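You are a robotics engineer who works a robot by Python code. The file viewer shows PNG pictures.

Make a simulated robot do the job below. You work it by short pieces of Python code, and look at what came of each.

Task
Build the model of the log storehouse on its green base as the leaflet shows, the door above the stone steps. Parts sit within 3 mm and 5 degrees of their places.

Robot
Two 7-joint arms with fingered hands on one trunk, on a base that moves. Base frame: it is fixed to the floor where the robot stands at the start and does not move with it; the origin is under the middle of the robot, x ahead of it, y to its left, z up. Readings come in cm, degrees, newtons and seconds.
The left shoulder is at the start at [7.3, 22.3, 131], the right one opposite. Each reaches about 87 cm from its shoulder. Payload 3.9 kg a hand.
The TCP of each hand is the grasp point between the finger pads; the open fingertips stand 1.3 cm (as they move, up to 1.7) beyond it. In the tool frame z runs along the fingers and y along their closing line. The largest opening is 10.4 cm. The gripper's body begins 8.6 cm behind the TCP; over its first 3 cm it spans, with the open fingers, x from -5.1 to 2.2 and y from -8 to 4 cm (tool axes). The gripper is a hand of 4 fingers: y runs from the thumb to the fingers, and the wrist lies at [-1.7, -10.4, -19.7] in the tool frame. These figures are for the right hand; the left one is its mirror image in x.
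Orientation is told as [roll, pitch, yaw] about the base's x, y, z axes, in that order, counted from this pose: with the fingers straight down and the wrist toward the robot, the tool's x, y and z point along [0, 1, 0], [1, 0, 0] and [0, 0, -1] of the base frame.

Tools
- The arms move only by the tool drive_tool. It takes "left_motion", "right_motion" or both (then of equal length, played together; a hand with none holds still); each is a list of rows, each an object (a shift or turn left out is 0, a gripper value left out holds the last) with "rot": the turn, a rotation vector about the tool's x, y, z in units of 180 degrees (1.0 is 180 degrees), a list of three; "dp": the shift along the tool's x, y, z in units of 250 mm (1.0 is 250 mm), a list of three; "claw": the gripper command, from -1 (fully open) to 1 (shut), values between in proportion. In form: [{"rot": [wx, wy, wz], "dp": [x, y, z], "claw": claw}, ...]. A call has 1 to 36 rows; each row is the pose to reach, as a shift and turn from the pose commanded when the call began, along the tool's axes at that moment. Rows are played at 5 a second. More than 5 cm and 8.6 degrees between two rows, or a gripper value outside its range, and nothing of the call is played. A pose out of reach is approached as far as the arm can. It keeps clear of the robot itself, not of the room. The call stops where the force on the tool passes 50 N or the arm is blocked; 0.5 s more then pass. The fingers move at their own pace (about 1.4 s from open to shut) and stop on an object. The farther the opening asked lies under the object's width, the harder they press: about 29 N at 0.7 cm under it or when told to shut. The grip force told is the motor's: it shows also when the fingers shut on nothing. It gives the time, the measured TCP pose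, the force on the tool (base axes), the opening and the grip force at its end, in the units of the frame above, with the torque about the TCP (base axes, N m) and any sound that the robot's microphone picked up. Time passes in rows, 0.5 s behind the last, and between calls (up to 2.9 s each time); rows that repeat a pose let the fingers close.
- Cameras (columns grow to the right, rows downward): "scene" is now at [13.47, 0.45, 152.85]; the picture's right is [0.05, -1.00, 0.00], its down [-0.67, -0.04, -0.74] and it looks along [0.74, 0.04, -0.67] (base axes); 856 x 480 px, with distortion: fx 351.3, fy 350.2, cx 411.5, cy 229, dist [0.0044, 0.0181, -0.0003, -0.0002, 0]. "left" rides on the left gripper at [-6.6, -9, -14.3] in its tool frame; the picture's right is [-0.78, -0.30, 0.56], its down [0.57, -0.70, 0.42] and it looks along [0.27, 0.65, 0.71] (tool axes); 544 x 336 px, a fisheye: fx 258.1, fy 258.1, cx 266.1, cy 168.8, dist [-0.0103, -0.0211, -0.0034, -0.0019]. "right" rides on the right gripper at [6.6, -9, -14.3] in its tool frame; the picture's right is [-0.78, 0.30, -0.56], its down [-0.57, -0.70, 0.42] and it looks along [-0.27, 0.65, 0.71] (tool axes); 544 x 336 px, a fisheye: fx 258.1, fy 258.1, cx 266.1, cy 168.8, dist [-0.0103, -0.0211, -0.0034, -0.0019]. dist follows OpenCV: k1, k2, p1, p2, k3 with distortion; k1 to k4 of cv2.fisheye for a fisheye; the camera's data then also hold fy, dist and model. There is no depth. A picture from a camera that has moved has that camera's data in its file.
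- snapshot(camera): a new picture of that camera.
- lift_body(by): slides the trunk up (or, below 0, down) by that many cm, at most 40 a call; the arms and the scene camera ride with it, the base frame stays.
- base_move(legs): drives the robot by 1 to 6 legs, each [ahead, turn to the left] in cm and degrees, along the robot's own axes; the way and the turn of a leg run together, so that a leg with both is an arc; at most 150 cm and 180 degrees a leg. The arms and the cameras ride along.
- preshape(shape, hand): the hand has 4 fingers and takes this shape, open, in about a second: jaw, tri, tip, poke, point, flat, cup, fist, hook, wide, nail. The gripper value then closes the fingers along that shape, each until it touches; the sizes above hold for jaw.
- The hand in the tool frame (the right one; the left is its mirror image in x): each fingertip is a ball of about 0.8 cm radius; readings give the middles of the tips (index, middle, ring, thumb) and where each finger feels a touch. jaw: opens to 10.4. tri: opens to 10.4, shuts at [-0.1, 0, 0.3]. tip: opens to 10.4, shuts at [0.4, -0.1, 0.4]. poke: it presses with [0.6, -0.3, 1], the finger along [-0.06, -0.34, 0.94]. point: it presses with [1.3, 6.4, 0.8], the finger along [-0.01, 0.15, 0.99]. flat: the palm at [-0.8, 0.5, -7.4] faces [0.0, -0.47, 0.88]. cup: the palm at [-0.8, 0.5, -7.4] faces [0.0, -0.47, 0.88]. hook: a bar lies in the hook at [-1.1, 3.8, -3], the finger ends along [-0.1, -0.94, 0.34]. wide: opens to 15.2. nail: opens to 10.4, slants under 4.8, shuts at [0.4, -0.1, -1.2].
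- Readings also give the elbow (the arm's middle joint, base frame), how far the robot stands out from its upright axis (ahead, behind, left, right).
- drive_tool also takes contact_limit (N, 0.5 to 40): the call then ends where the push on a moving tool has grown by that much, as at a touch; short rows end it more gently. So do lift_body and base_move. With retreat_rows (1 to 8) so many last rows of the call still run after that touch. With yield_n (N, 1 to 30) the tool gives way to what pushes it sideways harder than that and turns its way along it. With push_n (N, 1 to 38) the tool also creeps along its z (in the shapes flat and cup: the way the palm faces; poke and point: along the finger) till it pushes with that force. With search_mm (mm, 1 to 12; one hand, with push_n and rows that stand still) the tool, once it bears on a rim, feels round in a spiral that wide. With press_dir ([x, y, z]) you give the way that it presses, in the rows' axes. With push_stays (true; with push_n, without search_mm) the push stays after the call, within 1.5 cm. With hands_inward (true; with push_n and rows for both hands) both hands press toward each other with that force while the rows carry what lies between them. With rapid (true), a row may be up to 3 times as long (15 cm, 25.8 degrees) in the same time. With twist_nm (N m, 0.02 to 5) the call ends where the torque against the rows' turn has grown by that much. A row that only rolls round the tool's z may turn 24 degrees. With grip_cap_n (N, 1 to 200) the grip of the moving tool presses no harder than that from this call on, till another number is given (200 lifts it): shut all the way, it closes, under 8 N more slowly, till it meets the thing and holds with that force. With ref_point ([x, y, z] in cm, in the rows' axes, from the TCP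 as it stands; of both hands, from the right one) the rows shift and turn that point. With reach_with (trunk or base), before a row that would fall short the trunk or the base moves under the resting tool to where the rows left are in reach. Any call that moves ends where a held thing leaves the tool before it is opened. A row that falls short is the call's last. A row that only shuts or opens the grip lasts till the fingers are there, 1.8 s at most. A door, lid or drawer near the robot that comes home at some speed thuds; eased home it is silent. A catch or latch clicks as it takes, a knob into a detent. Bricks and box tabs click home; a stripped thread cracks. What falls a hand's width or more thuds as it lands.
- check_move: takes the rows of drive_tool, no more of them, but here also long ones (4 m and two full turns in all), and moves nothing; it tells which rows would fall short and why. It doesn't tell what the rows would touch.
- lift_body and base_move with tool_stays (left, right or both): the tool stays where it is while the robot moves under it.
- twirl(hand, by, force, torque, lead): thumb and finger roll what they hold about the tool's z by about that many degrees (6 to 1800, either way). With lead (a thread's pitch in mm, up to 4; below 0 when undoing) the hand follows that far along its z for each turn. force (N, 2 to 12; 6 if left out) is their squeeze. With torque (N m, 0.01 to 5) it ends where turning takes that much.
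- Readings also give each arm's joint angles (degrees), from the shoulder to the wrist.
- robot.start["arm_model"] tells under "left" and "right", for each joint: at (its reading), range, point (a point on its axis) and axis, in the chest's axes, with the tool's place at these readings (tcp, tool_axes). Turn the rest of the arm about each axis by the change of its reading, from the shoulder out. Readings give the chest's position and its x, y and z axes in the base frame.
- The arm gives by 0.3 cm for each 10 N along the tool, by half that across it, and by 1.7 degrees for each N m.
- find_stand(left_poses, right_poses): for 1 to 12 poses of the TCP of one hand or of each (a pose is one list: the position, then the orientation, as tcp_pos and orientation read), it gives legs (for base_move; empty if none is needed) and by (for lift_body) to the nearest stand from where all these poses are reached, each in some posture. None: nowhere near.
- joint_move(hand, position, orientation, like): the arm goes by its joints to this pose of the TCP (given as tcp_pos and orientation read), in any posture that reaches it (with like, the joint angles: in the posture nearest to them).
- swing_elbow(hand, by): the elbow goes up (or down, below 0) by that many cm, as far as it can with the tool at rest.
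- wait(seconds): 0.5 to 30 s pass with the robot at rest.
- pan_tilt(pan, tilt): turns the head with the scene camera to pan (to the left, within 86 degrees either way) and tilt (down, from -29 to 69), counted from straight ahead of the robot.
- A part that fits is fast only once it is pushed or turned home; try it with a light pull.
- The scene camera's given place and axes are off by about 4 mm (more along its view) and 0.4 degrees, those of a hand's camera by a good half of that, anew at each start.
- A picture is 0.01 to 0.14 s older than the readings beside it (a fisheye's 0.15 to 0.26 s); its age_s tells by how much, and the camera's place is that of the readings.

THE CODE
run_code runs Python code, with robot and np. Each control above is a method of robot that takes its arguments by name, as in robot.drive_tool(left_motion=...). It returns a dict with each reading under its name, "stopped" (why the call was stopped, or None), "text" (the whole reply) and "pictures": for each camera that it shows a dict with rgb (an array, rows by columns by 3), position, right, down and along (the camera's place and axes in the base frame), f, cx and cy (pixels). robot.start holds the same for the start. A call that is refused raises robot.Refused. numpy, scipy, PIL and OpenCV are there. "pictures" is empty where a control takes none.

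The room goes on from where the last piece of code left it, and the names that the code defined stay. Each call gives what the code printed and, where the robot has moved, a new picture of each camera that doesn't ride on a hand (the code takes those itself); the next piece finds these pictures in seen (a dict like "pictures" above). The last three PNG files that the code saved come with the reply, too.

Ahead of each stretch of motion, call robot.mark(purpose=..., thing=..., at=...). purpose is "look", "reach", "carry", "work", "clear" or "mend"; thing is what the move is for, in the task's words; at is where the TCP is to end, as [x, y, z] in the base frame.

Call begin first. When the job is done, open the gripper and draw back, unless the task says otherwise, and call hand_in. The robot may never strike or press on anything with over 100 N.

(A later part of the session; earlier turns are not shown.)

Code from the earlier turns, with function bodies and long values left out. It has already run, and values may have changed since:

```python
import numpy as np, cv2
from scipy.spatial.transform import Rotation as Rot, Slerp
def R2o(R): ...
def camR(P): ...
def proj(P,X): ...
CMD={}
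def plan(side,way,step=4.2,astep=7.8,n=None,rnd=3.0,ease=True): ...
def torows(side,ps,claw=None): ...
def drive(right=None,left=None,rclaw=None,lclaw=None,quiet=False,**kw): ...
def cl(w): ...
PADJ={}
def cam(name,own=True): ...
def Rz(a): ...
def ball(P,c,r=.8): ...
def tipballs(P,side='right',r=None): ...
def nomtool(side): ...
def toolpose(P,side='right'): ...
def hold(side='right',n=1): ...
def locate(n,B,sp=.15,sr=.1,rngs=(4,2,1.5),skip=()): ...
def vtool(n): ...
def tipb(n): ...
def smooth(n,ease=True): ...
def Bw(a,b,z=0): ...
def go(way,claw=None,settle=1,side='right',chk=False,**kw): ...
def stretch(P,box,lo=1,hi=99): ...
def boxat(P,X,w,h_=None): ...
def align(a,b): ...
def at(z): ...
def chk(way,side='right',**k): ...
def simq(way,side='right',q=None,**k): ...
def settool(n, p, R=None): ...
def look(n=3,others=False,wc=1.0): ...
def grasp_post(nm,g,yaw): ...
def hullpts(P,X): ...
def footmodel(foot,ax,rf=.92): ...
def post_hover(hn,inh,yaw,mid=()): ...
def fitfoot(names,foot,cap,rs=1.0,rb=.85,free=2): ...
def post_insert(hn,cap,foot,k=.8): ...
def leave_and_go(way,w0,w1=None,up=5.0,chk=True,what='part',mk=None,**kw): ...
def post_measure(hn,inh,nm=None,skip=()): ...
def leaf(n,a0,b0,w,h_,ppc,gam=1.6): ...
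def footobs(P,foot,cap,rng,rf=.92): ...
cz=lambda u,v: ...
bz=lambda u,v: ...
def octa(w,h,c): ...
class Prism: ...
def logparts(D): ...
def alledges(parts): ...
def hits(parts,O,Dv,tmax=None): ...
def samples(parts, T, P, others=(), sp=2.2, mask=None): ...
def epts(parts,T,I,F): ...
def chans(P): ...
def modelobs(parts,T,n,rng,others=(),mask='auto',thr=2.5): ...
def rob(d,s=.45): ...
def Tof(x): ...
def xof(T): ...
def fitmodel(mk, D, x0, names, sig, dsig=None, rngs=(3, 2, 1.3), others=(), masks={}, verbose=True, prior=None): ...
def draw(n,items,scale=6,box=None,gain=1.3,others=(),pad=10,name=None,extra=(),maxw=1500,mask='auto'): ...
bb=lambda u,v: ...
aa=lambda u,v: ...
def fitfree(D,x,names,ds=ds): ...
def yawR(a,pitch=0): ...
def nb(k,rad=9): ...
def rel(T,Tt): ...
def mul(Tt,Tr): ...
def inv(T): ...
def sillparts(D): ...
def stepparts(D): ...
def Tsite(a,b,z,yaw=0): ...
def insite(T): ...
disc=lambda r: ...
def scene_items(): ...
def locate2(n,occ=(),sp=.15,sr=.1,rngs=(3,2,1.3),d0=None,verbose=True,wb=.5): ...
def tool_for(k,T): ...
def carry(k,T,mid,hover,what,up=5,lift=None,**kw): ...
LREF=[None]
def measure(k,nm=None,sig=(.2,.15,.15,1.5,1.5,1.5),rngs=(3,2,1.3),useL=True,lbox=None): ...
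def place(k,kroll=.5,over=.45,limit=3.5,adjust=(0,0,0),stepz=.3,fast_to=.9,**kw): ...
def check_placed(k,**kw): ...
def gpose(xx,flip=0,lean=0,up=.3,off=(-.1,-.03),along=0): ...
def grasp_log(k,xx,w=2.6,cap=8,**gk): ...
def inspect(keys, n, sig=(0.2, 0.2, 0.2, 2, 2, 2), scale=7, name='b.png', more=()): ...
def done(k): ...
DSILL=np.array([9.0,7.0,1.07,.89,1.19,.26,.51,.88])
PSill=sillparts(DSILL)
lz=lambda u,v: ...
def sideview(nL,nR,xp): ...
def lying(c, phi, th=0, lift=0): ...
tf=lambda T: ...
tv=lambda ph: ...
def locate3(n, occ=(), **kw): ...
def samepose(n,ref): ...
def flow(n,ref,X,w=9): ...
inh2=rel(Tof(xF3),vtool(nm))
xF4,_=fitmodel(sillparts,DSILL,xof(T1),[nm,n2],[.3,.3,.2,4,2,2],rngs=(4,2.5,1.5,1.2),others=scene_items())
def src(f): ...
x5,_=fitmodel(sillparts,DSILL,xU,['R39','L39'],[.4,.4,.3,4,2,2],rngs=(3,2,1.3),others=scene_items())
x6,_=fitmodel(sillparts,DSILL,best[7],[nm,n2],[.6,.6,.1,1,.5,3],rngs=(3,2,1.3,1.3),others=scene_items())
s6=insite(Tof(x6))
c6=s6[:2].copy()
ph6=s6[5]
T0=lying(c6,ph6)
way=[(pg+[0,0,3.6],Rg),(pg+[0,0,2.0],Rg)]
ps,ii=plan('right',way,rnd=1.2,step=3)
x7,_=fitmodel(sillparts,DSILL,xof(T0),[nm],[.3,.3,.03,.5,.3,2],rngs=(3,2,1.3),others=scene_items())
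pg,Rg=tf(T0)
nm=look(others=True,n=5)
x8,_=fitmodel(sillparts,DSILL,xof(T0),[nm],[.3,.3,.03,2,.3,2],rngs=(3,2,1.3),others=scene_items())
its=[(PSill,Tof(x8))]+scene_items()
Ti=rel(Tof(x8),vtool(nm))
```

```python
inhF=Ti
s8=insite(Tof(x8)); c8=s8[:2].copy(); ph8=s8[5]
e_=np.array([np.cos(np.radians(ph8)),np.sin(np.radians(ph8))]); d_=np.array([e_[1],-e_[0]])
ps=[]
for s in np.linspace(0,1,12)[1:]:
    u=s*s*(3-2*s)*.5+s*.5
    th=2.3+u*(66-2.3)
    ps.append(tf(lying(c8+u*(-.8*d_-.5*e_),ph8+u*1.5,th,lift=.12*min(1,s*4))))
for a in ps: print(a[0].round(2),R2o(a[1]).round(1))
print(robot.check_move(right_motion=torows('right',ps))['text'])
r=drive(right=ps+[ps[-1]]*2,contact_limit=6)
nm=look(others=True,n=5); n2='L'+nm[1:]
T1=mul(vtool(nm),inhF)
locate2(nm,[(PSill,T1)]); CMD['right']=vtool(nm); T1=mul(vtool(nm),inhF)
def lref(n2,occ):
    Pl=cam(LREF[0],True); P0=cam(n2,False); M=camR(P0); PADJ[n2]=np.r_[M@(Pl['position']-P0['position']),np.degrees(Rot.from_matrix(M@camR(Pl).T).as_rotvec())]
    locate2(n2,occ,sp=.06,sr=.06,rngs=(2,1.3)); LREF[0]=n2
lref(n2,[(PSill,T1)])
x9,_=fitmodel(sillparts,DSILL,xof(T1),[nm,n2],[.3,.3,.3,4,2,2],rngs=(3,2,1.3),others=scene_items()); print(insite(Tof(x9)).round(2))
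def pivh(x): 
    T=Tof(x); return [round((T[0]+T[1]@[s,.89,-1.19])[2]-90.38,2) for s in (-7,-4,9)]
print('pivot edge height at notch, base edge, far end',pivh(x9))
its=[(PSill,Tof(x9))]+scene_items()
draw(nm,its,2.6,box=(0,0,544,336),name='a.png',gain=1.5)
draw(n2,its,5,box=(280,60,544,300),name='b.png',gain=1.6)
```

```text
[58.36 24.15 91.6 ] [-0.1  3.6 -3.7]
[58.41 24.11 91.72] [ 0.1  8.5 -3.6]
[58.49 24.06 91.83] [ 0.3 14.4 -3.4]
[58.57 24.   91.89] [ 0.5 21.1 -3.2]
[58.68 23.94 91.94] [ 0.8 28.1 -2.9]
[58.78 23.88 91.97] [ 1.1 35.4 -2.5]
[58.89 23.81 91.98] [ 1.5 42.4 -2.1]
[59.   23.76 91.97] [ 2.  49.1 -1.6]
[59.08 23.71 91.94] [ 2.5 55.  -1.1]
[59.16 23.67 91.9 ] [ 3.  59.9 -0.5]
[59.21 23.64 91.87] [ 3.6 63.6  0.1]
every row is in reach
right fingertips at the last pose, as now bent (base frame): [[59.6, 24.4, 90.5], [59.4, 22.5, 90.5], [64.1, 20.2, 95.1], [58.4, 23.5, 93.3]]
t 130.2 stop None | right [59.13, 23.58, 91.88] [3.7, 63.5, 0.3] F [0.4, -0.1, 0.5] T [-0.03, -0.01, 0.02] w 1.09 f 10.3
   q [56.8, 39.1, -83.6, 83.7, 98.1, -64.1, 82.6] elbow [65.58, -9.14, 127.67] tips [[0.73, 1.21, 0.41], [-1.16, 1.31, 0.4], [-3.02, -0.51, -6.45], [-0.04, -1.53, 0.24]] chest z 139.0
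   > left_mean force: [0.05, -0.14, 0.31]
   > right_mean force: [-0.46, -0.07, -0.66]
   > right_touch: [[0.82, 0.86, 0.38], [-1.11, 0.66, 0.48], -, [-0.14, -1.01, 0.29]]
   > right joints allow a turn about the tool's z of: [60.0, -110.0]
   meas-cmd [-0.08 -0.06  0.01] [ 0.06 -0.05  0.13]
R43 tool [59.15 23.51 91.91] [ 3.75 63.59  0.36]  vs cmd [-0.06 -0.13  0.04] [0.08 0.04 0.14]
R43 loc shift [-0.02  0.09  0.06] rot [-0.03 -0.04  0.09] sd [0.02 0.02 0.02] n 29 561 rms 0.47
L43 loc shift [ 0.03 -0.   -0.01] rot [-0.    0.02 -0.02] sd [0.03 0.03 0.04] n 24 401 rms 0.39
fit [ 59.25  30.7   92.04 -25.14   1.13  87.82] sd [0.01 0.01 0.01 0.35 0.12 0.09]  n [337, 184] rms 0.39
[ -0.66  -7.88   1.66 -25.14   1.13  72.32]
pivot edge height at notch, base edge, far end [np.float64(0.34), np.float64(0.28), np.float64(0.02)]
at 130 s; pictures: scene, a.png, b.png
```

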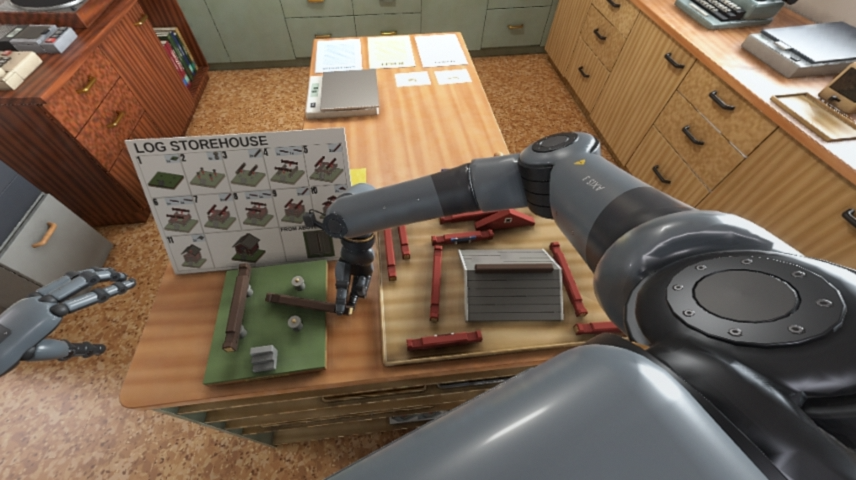

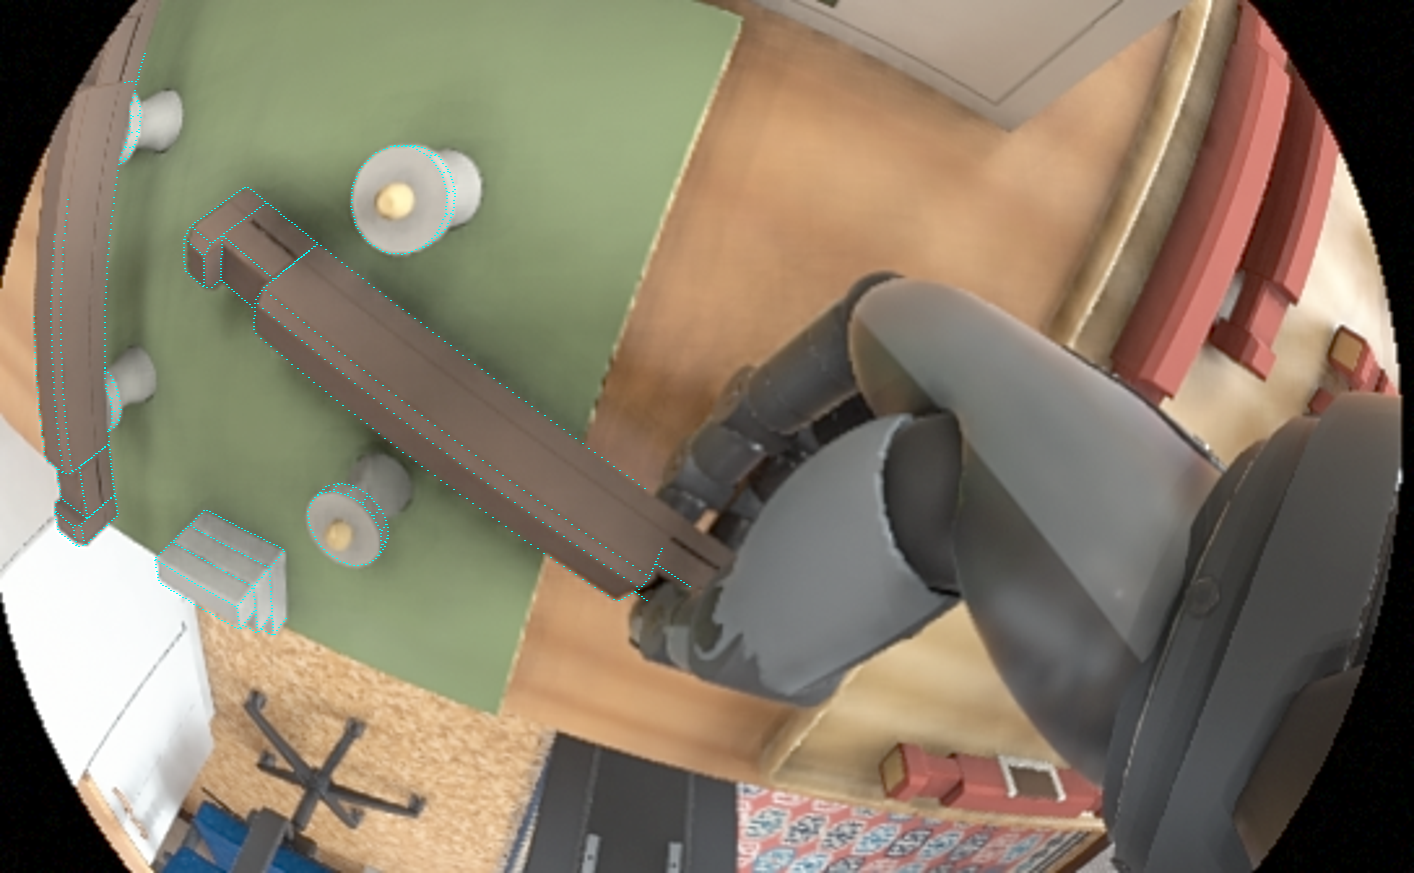

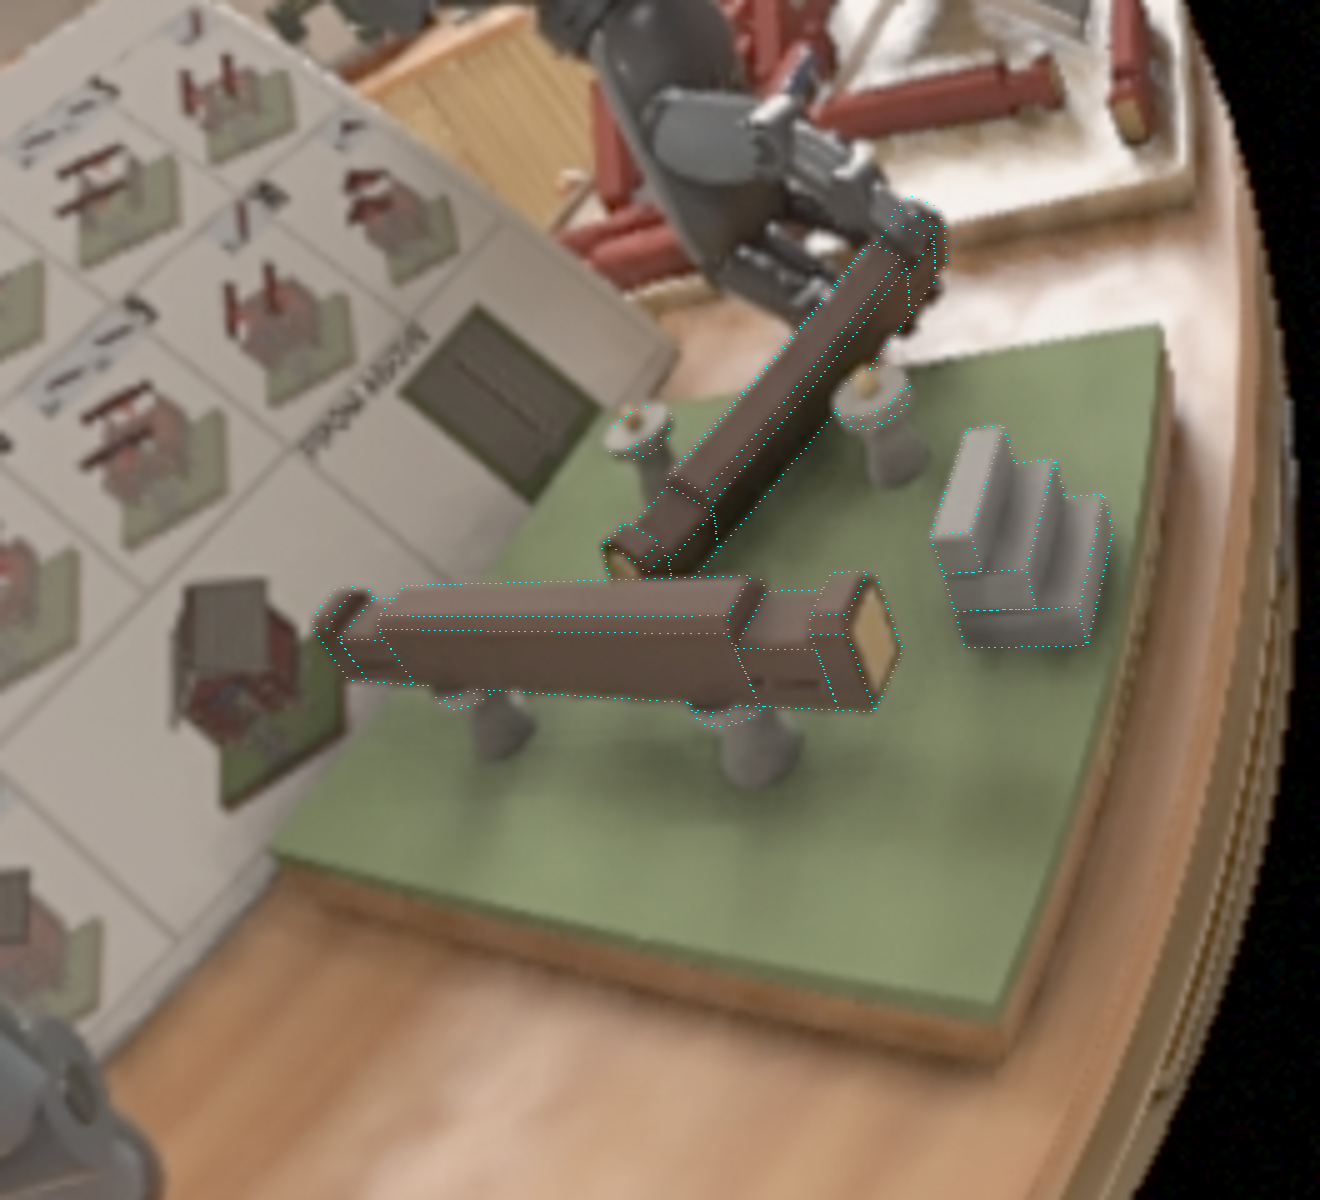

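```python
p,R=CMD['right']; print(p)
r=drive(right=[(p+[0,0,-.17],R),(p+[0,0,-.33],R),(p+[0,0,-.33],R)],contact_limit=2.5)
p,R=CMD['right']
r=drive(right=[(p,R)]*5,rclaw=[cl(1.7),cl(2.1),cl(2.5),cl(2.8),cl(2.8)])
nm=look(others=True,n=5); n2='L'+nm[1:]
x0=x9.copy(); x0[3]=0; x0[4]=0; x0[2]=90.38+1.19; x0[:2]+=Rz(x0[5])[:2,:2]@[0,-.55]
locate2(nm,[(PSill,Tof(x0))]); CMD['right']=vtool(nm); lref(n2,[(PSill,Tof(x0))])
xU,_=fitmodel(sillparts,DSILL,x0,[nm,n2],[.3,.3,.3,4,2,2],rngs=(3,2,1.3,1.3),others=scene_items()); print(insite(Tof(xU)).round(2),vtool(nm)[0])
its=[(PSill,Tof(xU))]+scene_items()
draw(nm,its,2.6,box=(0,0,544,336),name='a.png',gain=1.5)
draw(n2,its,5,box=(280,60,544,300),name='b.png',gain=1.6)
```

```text
[59.16550975 23.64831083 91.94002358]
t 131.0 stop None | right [59.33, 23.64, 91.65] [3.6, 63.6, 0.4] F [0.8, -0.8, 0.2] T [-0.04, -0.02, 0.03] w 1.08 f 9.8
   q [56.6, 38.7, -83.7, 83.1, 98.0, -64.0, 82.4] elbow [65.15, -8.69, 127.71] tips [[0.73, 1.21, 0.41], [-1.16, 1.31, 0.4], [-3.02, -0.51, -6.45], [-0.04, -1.53, 0.24]] chest z 139.01
   > right_touch: [[0.8, 0.74, 0.35], [-1.07, 0.72, 0.45], -, [-0.06, -1.01, 0.26]]
   > right joints allow a turn about the tool's z of: [60.0, -100.0]
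   meas-cmd [ 0.16 -0.01  0.04] [-0.03  0.05  0.08]
t 133.6 stop None | right [59.03, 23.57, 91.77] [3.5, 63.1, 0.1] F [-3.2, 0.0, 7.0] T [-0.11, -0.22, -0.05] w 2.75 f 0.0
   q [56.8, 38.9, -83.8, 83.8, 97.6, -63.9, 83.2] elbow [65.18, -8.98, 127.83] tips [[0.89, 2.14, 0.42], [-1.13, 2.15, 0.31], [-2.91, -0.74, -5.36], [0.0, -2.17, 0.31]] chest z 138.99
   > left_mean force: [0.11, -0.02, 0.05]
   > right_mean force: [-0.77, -0.29, 1.87]
   > right_touch: [-, [-1.14, 5.6, -2.8], -, -]
   > right joints allow a turn about the tool's z of: [60.0, -100.0]
   meas-cmd [-0.14 -0.08  0.16] [-0.08 -0.45 -0.13]
R44 tool [59.09 23.56 91.85] [ 3.43 63.11  0.09]  vs cmd [-0.08 -0.09  0.24] [-0.11 -0.43 -0.08]
R44 loc shift [-0.08  0.09  0.17] rot [-0.01 -0.07  0.05] sd [0.02 0.02 0.02] n 32 565 rms 0.49
L44 loc shift [-0.07 -0.03  0.02] rot [-0.02  0.01 -0.06] sd [0.03 0.03 0.04] n 26 395 rms 0.4
fit [59.99 30.6  91.62  0.42  0.26 87.26] sd [0.01 0.01 0.01 0.26 0.13 0.08]  n [402, 139] rms 0.4
[ 0.03 -8.18  1.24  0.42  0.26 71.77] [59.03685132 23.67765414 91.89059364]
at 134 s; pictures: scene, a.png, b.png
```

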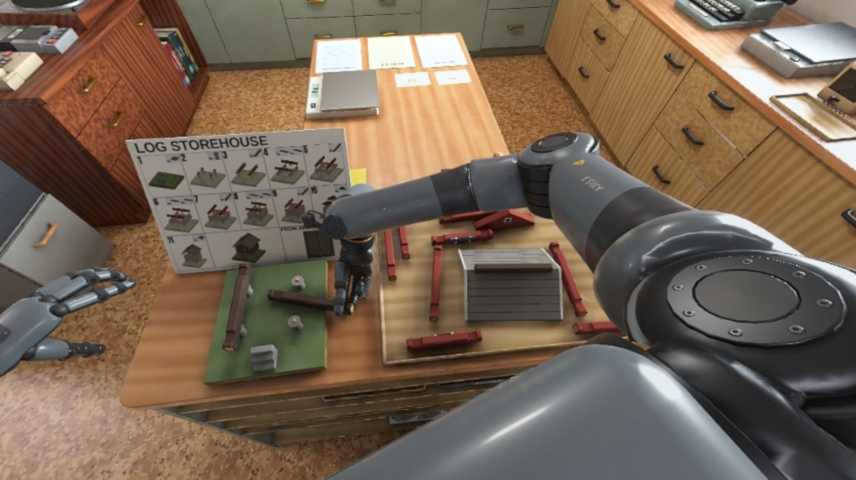

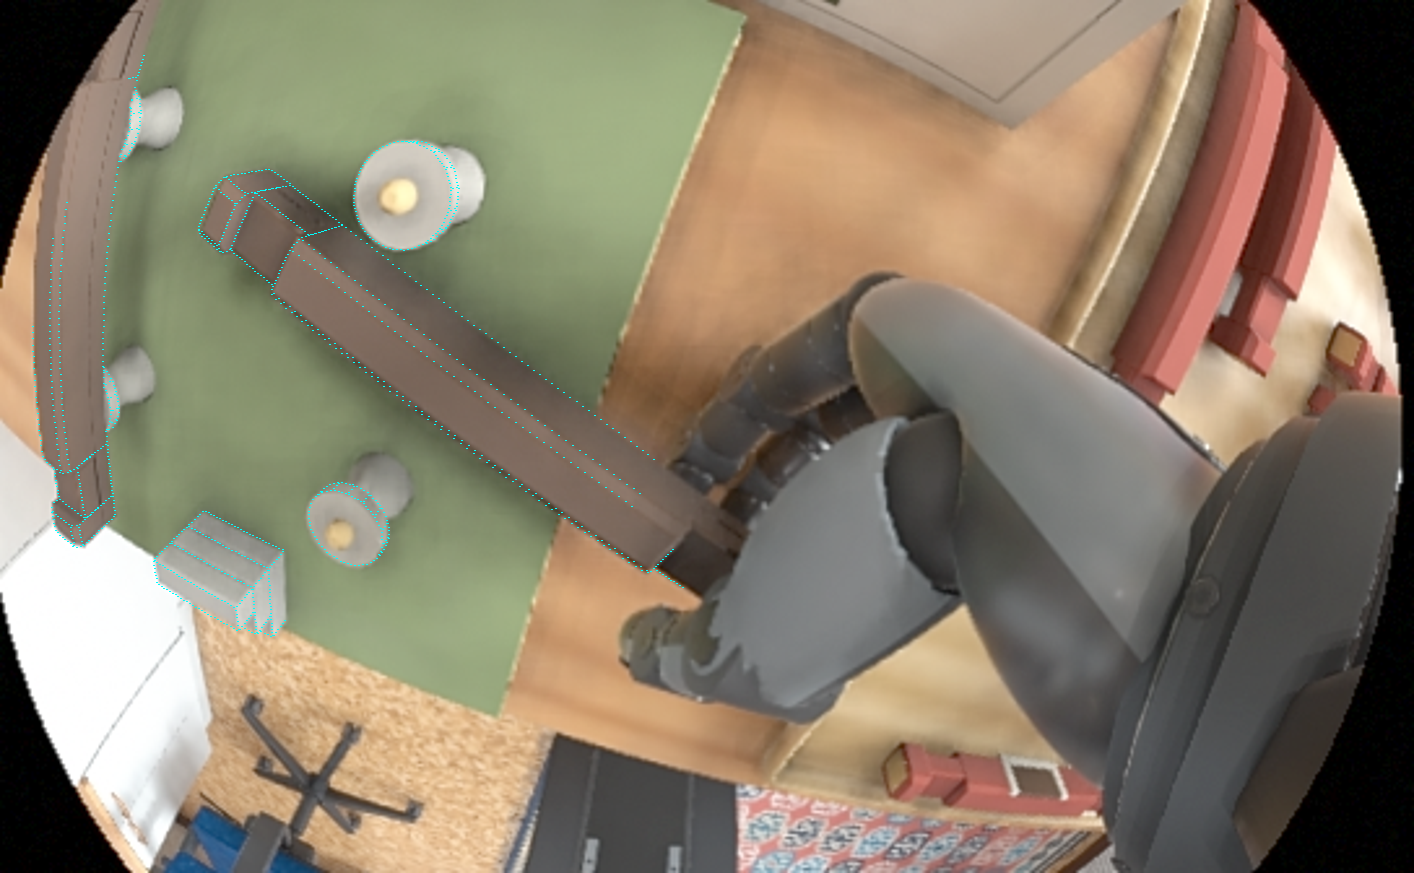

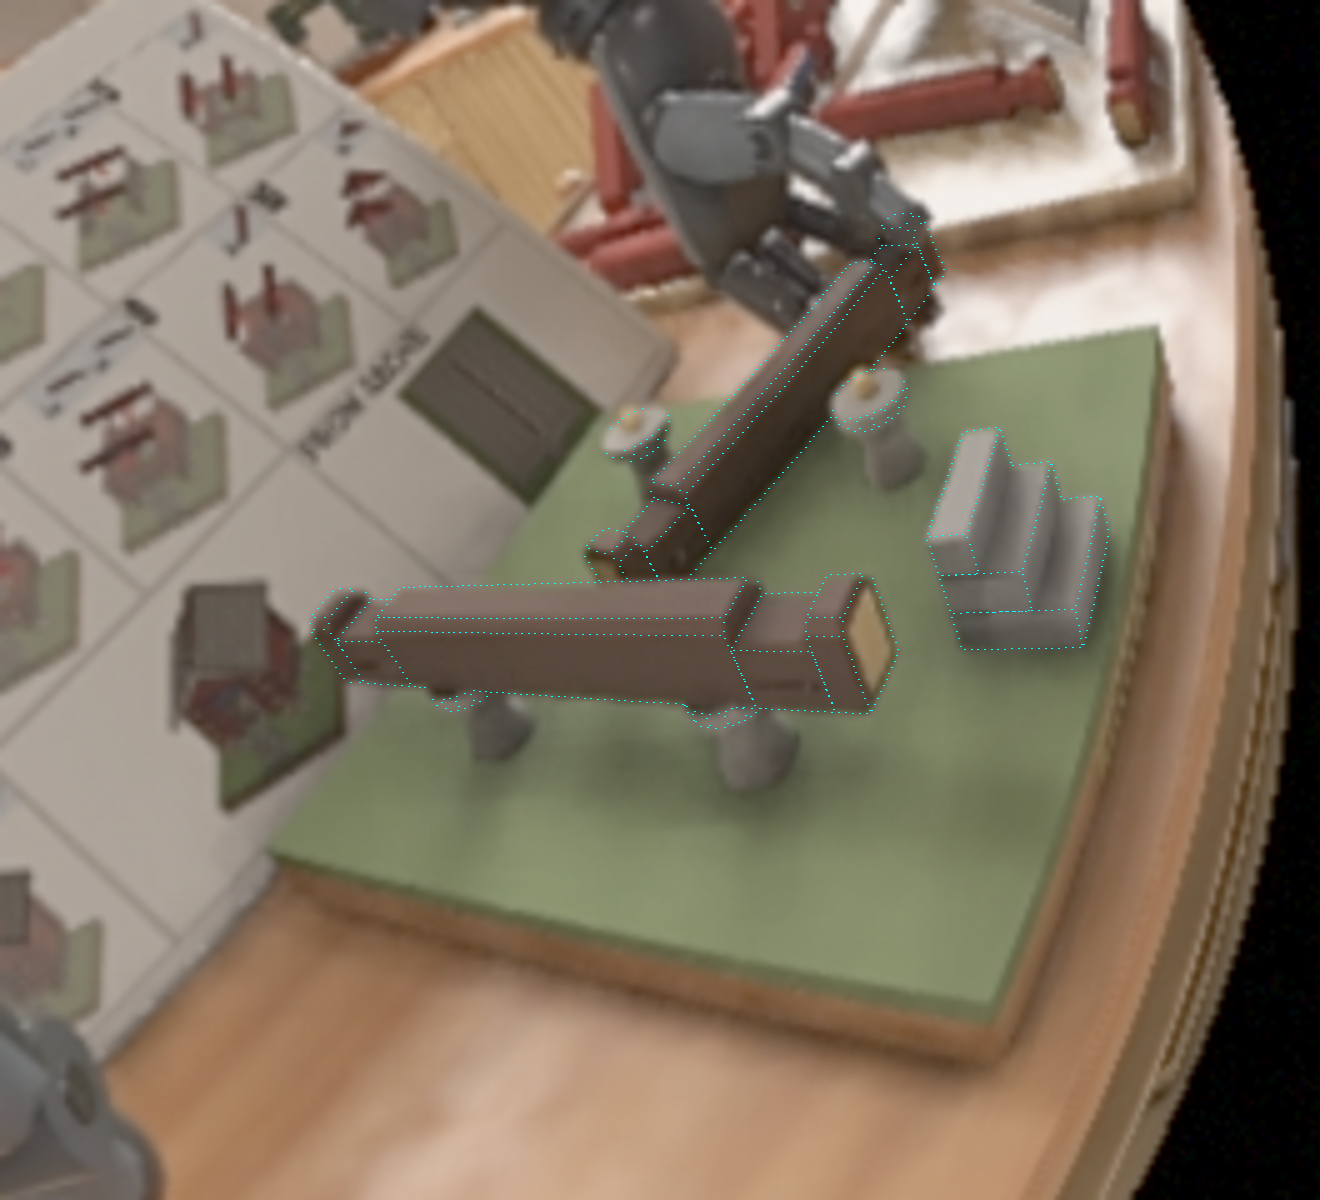

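```python
def gap(T,nn,tips):
    p,R=vtool(nn); return [round(float(-(T[1].T@(p+R@np.array(t_)-T[0]))[2]-1.19-.8),2) for t_ in tips]
xflat=xU.copy(); xflat[2]=90.38+1.2; xflat[3:5]=0
print('R39',gap(Tof(x5),'R39',[[0.88,2.17,0.42],[-1.16,2.18,0.36]]),'now',gap(Tof(xflat),nm,[[0.89,2.14,0.42],[-1.13,2.15,0.31]]))
p,R=CMD['right']; kn=p+R@[-1.14,5.6,-2.8]
d=Rz(xU[5])@[0,-1,0]; ax=Rz(xU[5])@[1,0,0]
def about(a,sh):
    Rr=Rot.from_rotvec(np.radians(a)*ax).as_matrix(); return (kn+Rr@(p-kn)+sh,Rr@R)
print(R2o(about(-3.5,0)[1]),R2o(R))
up_=np.array([0,0,.2])
ps=[about(-2,up_*.6),about(-3.5,up_),about(-3.5,up_+d*.4),about(-3.5,up_+d*1.1),about(-3.5,up_+d*1.9),about(-3.5,up_+d*2.5),about(-3.5,up_+d*2.8)]
for a in ps: print(a[0].round(2),(a[0]+a[1]@[0,2.14,.4]).round(2),(a[0]+a[1]@[0,-2.17,.31]).round(2))
```

```text
R39 [-0.16, -0.12] now [-0.23, -0.21]
[ 3.0594096  59.5499645  -0.18420666] [ 3.40320361 63.04608126  0.11748585]
[58.91 23.68 91.83] [59.6  23.71 89.77] [57.59 23.7  93.58]
[58.82 23.69 91.78] [59.56 23.71 89.73] [57.45 23.71 93.49]
[59.22 23.67 91.78] [59.96 23.69 89.73] [57.85 23.69 93.49]
[59.92 23.64 91.78] [60.66 23.65 89.73] [58.55 23.66 93.49]
[60.72 23.6  91.78] [61.46 23.62 89.73] [59.35 23.62 93.49]
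[61.31 23.57 91.78] [62.05 23.59 89.73] [59.95 23.59 93.49]
[61.61 23.55 91.78] [62.35 23.57 89.73] [60.25 23.58 93.49]
at 134 s; pictures: none, as the robot has not moved
```

```python
robot.mark(purpose='mend',thing='dark sill',at=(p+d*2.8).round(1).tolist())
ps=[about(-2.2,up_*.6),about(-4,up_),about(-4,up_),about(-4,up_+d*.4),about(-4,up_+d*1.1),about(-4,up_+d*1.9),about(-4,up_+d*2.5),about(-4,up_+d*2.8)]
r=drive(right=ps+[ps[-1]],contact_limit=8)
nm=look(others=True,n=5); n2='L'+nm[1:]
locate2(nm,[(PSill,Tof(xU))]); CMD['right']=vtool(nm); lref(n2,[(PSill,Tof(xU))])
xV,_=fitmodel(sillparts,DSILL,xU,[nm,n2],[.3,.3,.3,4,2,2],rngs=(4,3,2,1.3,1.3),others=scene_items()); print(insite(Tof(xV)).round(2),vtool(nm)[0])
its=[(PSill,Tof(xV))]+scene_items()
draw(nm,its,2.6,box=(0,0,544,336),name='a.png',gain=1.5)
draw(n2,its,5,box=(280,60,544,300),name='b.png',gain=1.6)
```

```text
t 136.0 stop None | right [61.61, 23.48, 91.52] [3.1, 59.8, -0.2] F [-2.0, -0.4, 5.3] T [-0.08, -0.05, -0.03] w 2.75 f 0.1
   q [57.7, 39.2, -84.0, 82.0, 95.5, -64.0, 82.6] elbow [65.34, -8.95, 128.29] tips [[0.89, 2.14, 0.42], [-1.09, 2.15, 0.37], [-2.91, -0.74, -5.36], [0.0, -2.17, 0.31]] chest z 138.98
   > right_touch: [-, [-1.12, 4.29, -0.19], -, -]
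   > right joints allow a turn about the tool's z of: [50.0, -100.0]
   meas-cmd [ 0.03 -0.08 -0.21] [ 0.05  0.75 -0.05]
R45 tool [61.71 23.41 91.59] [ 2.94 59.78 -0.36]  vs cmd [ 0.13 -0.14 -0.14] [-0.03  0.73 -0.07]
R45 loc shift [-0.09  0.04  0.11] rot [-0.02 -0.08  0.08] sd [0.02 0.02 0.02] n 43 525 rms 0.47
L45 loc shift [0.01 0.02 0.01] rot [-0.01 -0.01 -0.01] sd [0.03 0.03 0.04] n 24 401 rms 0.39
fit [59.99 30.59 91.61  0.47  0.23 87.26] sd [0.01 0.01 0.01 0.26 0.12 0.08]  n [425, 147] rms 0.38
[ 0.03 -8.19  1.23  0.47  0.23 71.76] [61.56991095 23.51794802 91.71317854]
at 136 s; pictures: scene, a.png, b.png
```

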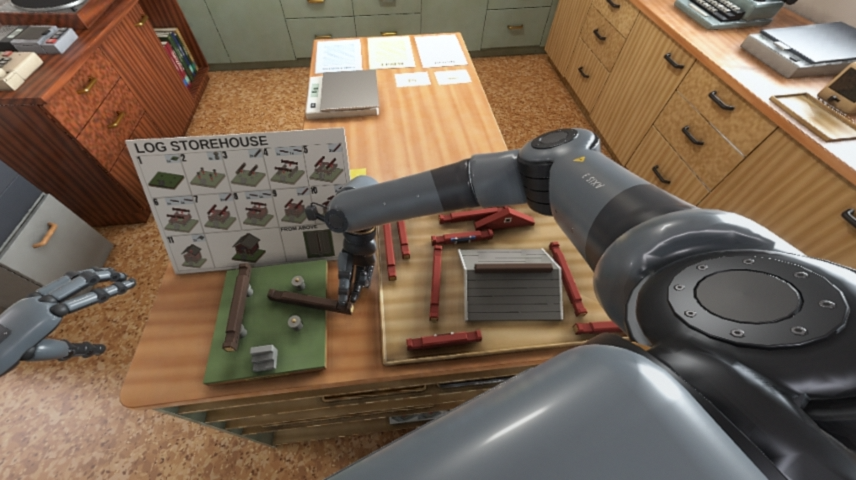

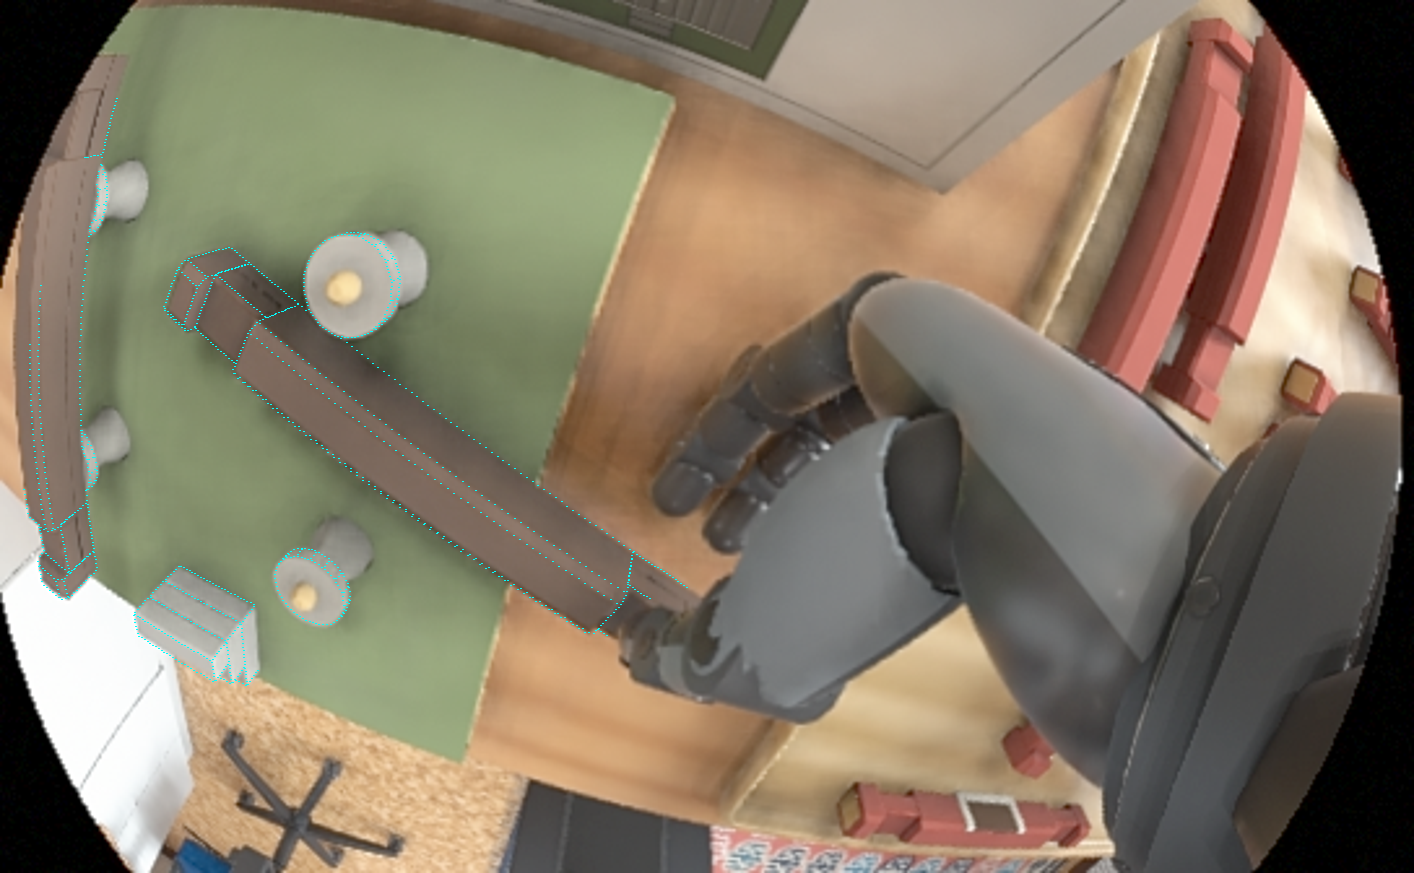

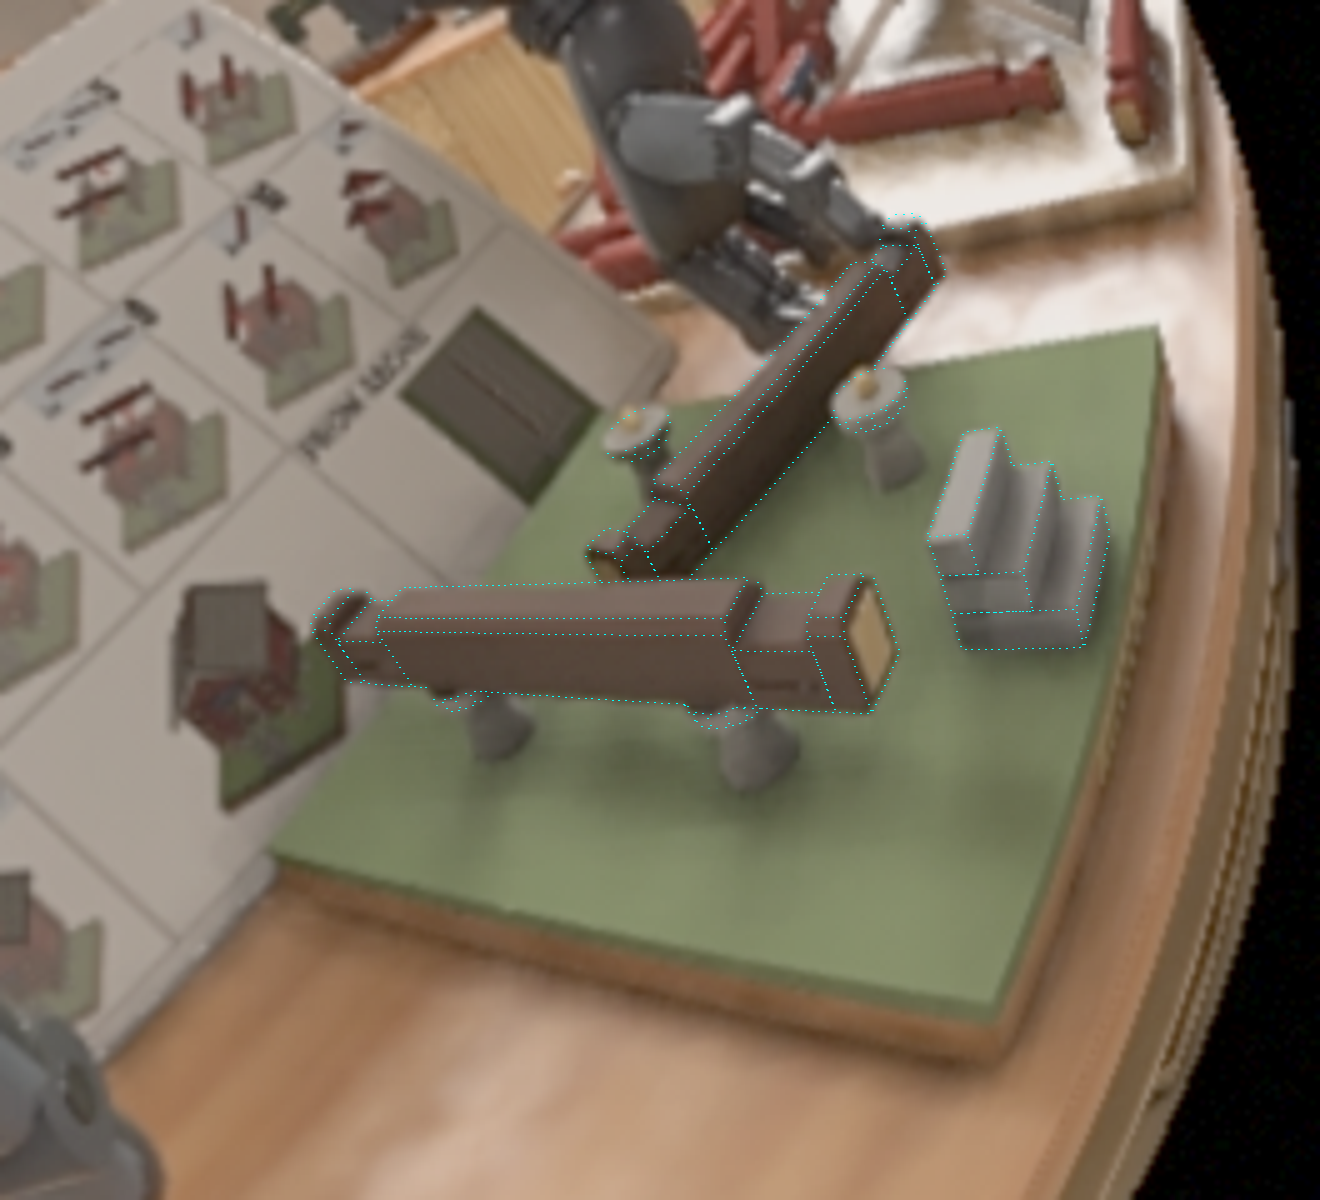

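```python
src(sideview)
def tview(nL,nR,x=0,y0=-8,y1=8,z0=-10,z1=2.5,ppc=45,gain=1.6):
    from PIL import Image,ImageDraw
    import cv2
    p,R=vtool(nR); P=cam(nL)
    Y,Z=np.meshgrid(np.arange(y0,y1,1/ppc),np.arange(z0,z1,1/ppc))
    W=p+np.stack([np.full_like(Y,x),Y,Z],-1).reshape(-1,3)@R.T
    uv=proj(P,W).reshape(Y.shape+(2,)).astype(np.float32)
    im=cv2.remap(P['rgb'],uv[...,0],uv[...,1],cv2.INTER_CUBIC); im=(255*(im/255.)**(1/gain)).astype(np.uint8)
    I=Image.fromarray(im); D_=ImageDraw.Draw(I)
    for y in range(int(y0),int(y1)+1):
        for z in range(int(z0),int(z1)+1):
            u,v=(y-y0)*ppc,(z-z0)*ppc; D_.ellipse([u-1.5,v-1.5,u+1.5,v+1.5],fill=(255,255,0) if y and z else (255,0,0))
    print('view dir in tool',(R.T@(p-P['position'])/np.linalg.norm(p-P['position'])).round(2))
    return I
from PIL import Image
a=tview('L40','R40'); b=tview('L41','R41'); c=tview('S45','R45'); d4=tview('L45','R45')
W=Image.new('RGB',(a.width*2,a.height*2)); W.paste(a,(0,0)); W.paste(b,(a.width,0)); W.paste(c,(0,a.height)); W.paste(d4,(a.width,a.height)); W.save('a.png')
```

```text
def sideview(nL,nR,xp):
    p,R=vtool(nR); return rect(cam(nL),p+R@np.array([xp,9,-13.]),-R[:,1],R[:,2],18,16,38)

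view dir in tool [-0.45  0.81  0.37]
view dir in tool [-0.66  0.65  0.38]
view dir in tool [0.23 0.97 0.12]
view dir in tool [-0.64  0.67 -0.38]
at 136 s; pictures: a.png
```

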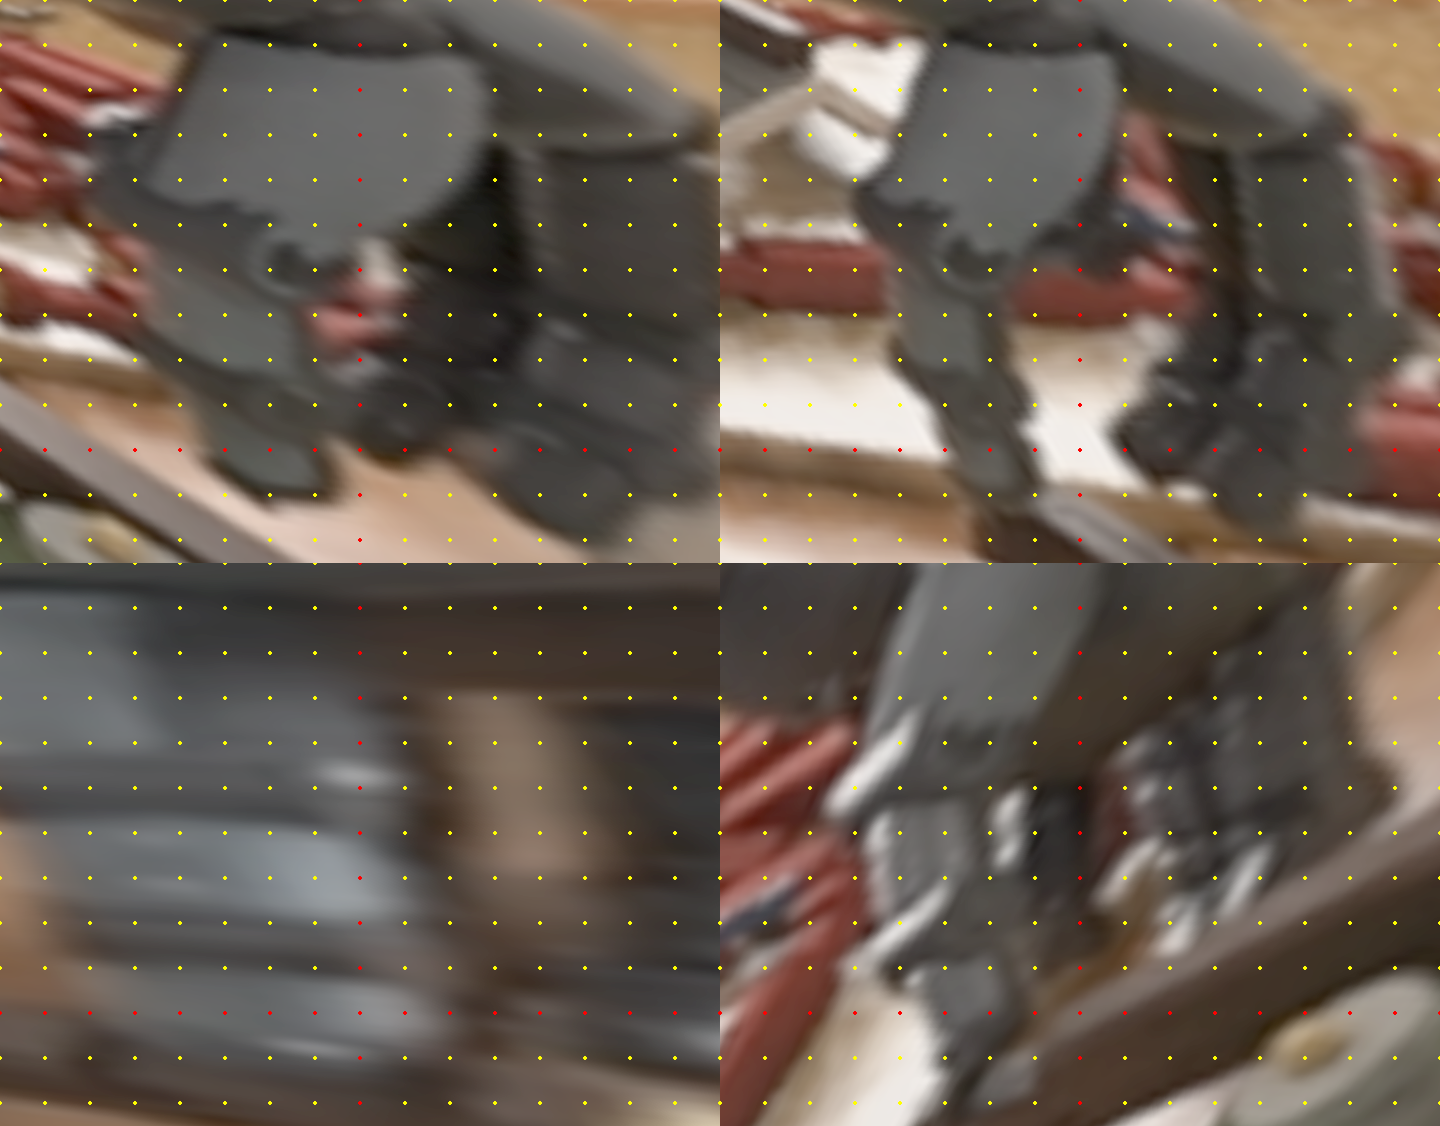

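```python
xV[2]=90.38+1.2; xV[3:5]=0
t,Rg=gpose(xV,flip=180,up=0.0,off=(-.1,.15))
p,R=CMD['right']
robot.mark(purpose='mend',thing='dark sill',at=t.round(1).tolist())
way=[(p+d*.5+[0,0,1.2],R),(p+d*.6+[0,0,5],R@Rot.from_euler('x',-8,degrees=True).as_matrix()),(t+[0,0,6.2],Rg),(t+[0,0,3.4],Rg)]
ps,ii=plan('right',way,rnd=1.0,step=2.2); print(len(ps)); 
for a in ps: print(a[0].round(2),R2o(a[1]).round(0),(a[0]+a[1]@[0,2.14,.4]).round(1))
print(robot.check_move(right_motion=torows('right',ps))['text'])
r=drive(right=ps+[ps[-1]],rclaw=cl(2.65))
nm=look(others=True,n=5); n2='L'+nm[1:]
locate2(nm,[(PSill,Tof(xV))]); CMD['right']=vtool(nm)
x2,_=fitmodel(sillparts,DSILL,xV,[nm],[.4,.4,.03,.5,.3,2],rngs=(3,2,1.3),others=scene_items()); print(insite(Tof(x2)))
its=[(PSill,Tof(x2))]+scene_items()
draw(nm,its,2.6,box=(0,0,544,336),name='a.png',gain=1.5)
```

```text
12
[61.88 23.5  92.53] [ 3. 60. -0.] [62.6 23.5 90.5]
[62.11 23.49 94.47] [ 3. 56. -1.] [63.  23.5 92.5]
[62.13 23.59 96.61] [ 2. 51. -1.] [63.2 23.6 94.7]
[61.8  24.63 96.94] [ 2. 44. -2.] [63.1 24.6 95.2]
[61.45 25.71 97.15] [ 1. 36. -2.] [63.  25.7 95.6]
[61.11 26.79 97.36] [ 1. 28. -2.] [62.8 26.7 96. ]
[60.76 27.86 97.57] [ 1. 20. -2.] [62.6 27.8 96.5]
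[60.41 28.94 97.79] [ 0. 13. -3.] [62.4 28.9 96.9]
[60.06 30.02 98.  ] [ 0.  5. -3.] [62.2 29.9 97.4]
[59.84 30.7  96.97] [ 0.  0. -3.] [62.  30.6 96.6]
[59.84 30.7  95.69] [ 0.  0. -3.] [62.  30.6 95.3]
[59.84 30.7  95.33] [ 0.  0. -3.] [62.  30.6 94.9]
every row is in reach
right fingertips at the last pose, as now bent (base frame): [[62.4, 31.4, 94.6], [62.3, 29.4, 94.6], [59.2, 27.6, 100.4], [57.9, 30.7, 94.7]]
t 138.7 stop None | right [60.08, 30.6, 94.98] [0.0, 0.0, -3.1] F [-0.8, -0.5, 0.5] T [-0.05, -0.03, -0.01] w 2.69 f 0.1
   q [71.6, 21.8, -105.7, 97.5, 40.8, -87.4, 142.5] elbow [63.35, 1.33, 130.89] tips [[0.85, 2.1, 0.39], [-1.12, 2.16, 0.43], [-2.91, -0.74, -5.36], [0.0, -2.32, 0.3]] chest z 139.21
   > right joints allow a turn about the tool's z of: [60.0, -310.0]
   meas-cmd [ 0.24 -0.1  -0.35] [ 0.    0.   -0.36]
R46 tool [60.15 30.52 95.06] [ 0.1  -0.01 -2.93]  vs cmd [ 0.3  -0.18 -0.27] [ 0.09 -0.02 -0.18]
R46 loc shift [-0.01  0.03  0.14] rot [0.08 0.09 0.02] sd [0.02 0.02 0.01] n 41 629 rms 0.43
fit [59.96 30.57 91.59  0.45 -0.12 87.19] sd [0.02 0.01 0.03 0.29 0.26 0.15]  n [245] rms 0.48
[-0.00504027 -8.19771027  1.20638868  0.45460853 -0.11876286 71.69512898]
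at 139 s; pictures: scene, a.png
```

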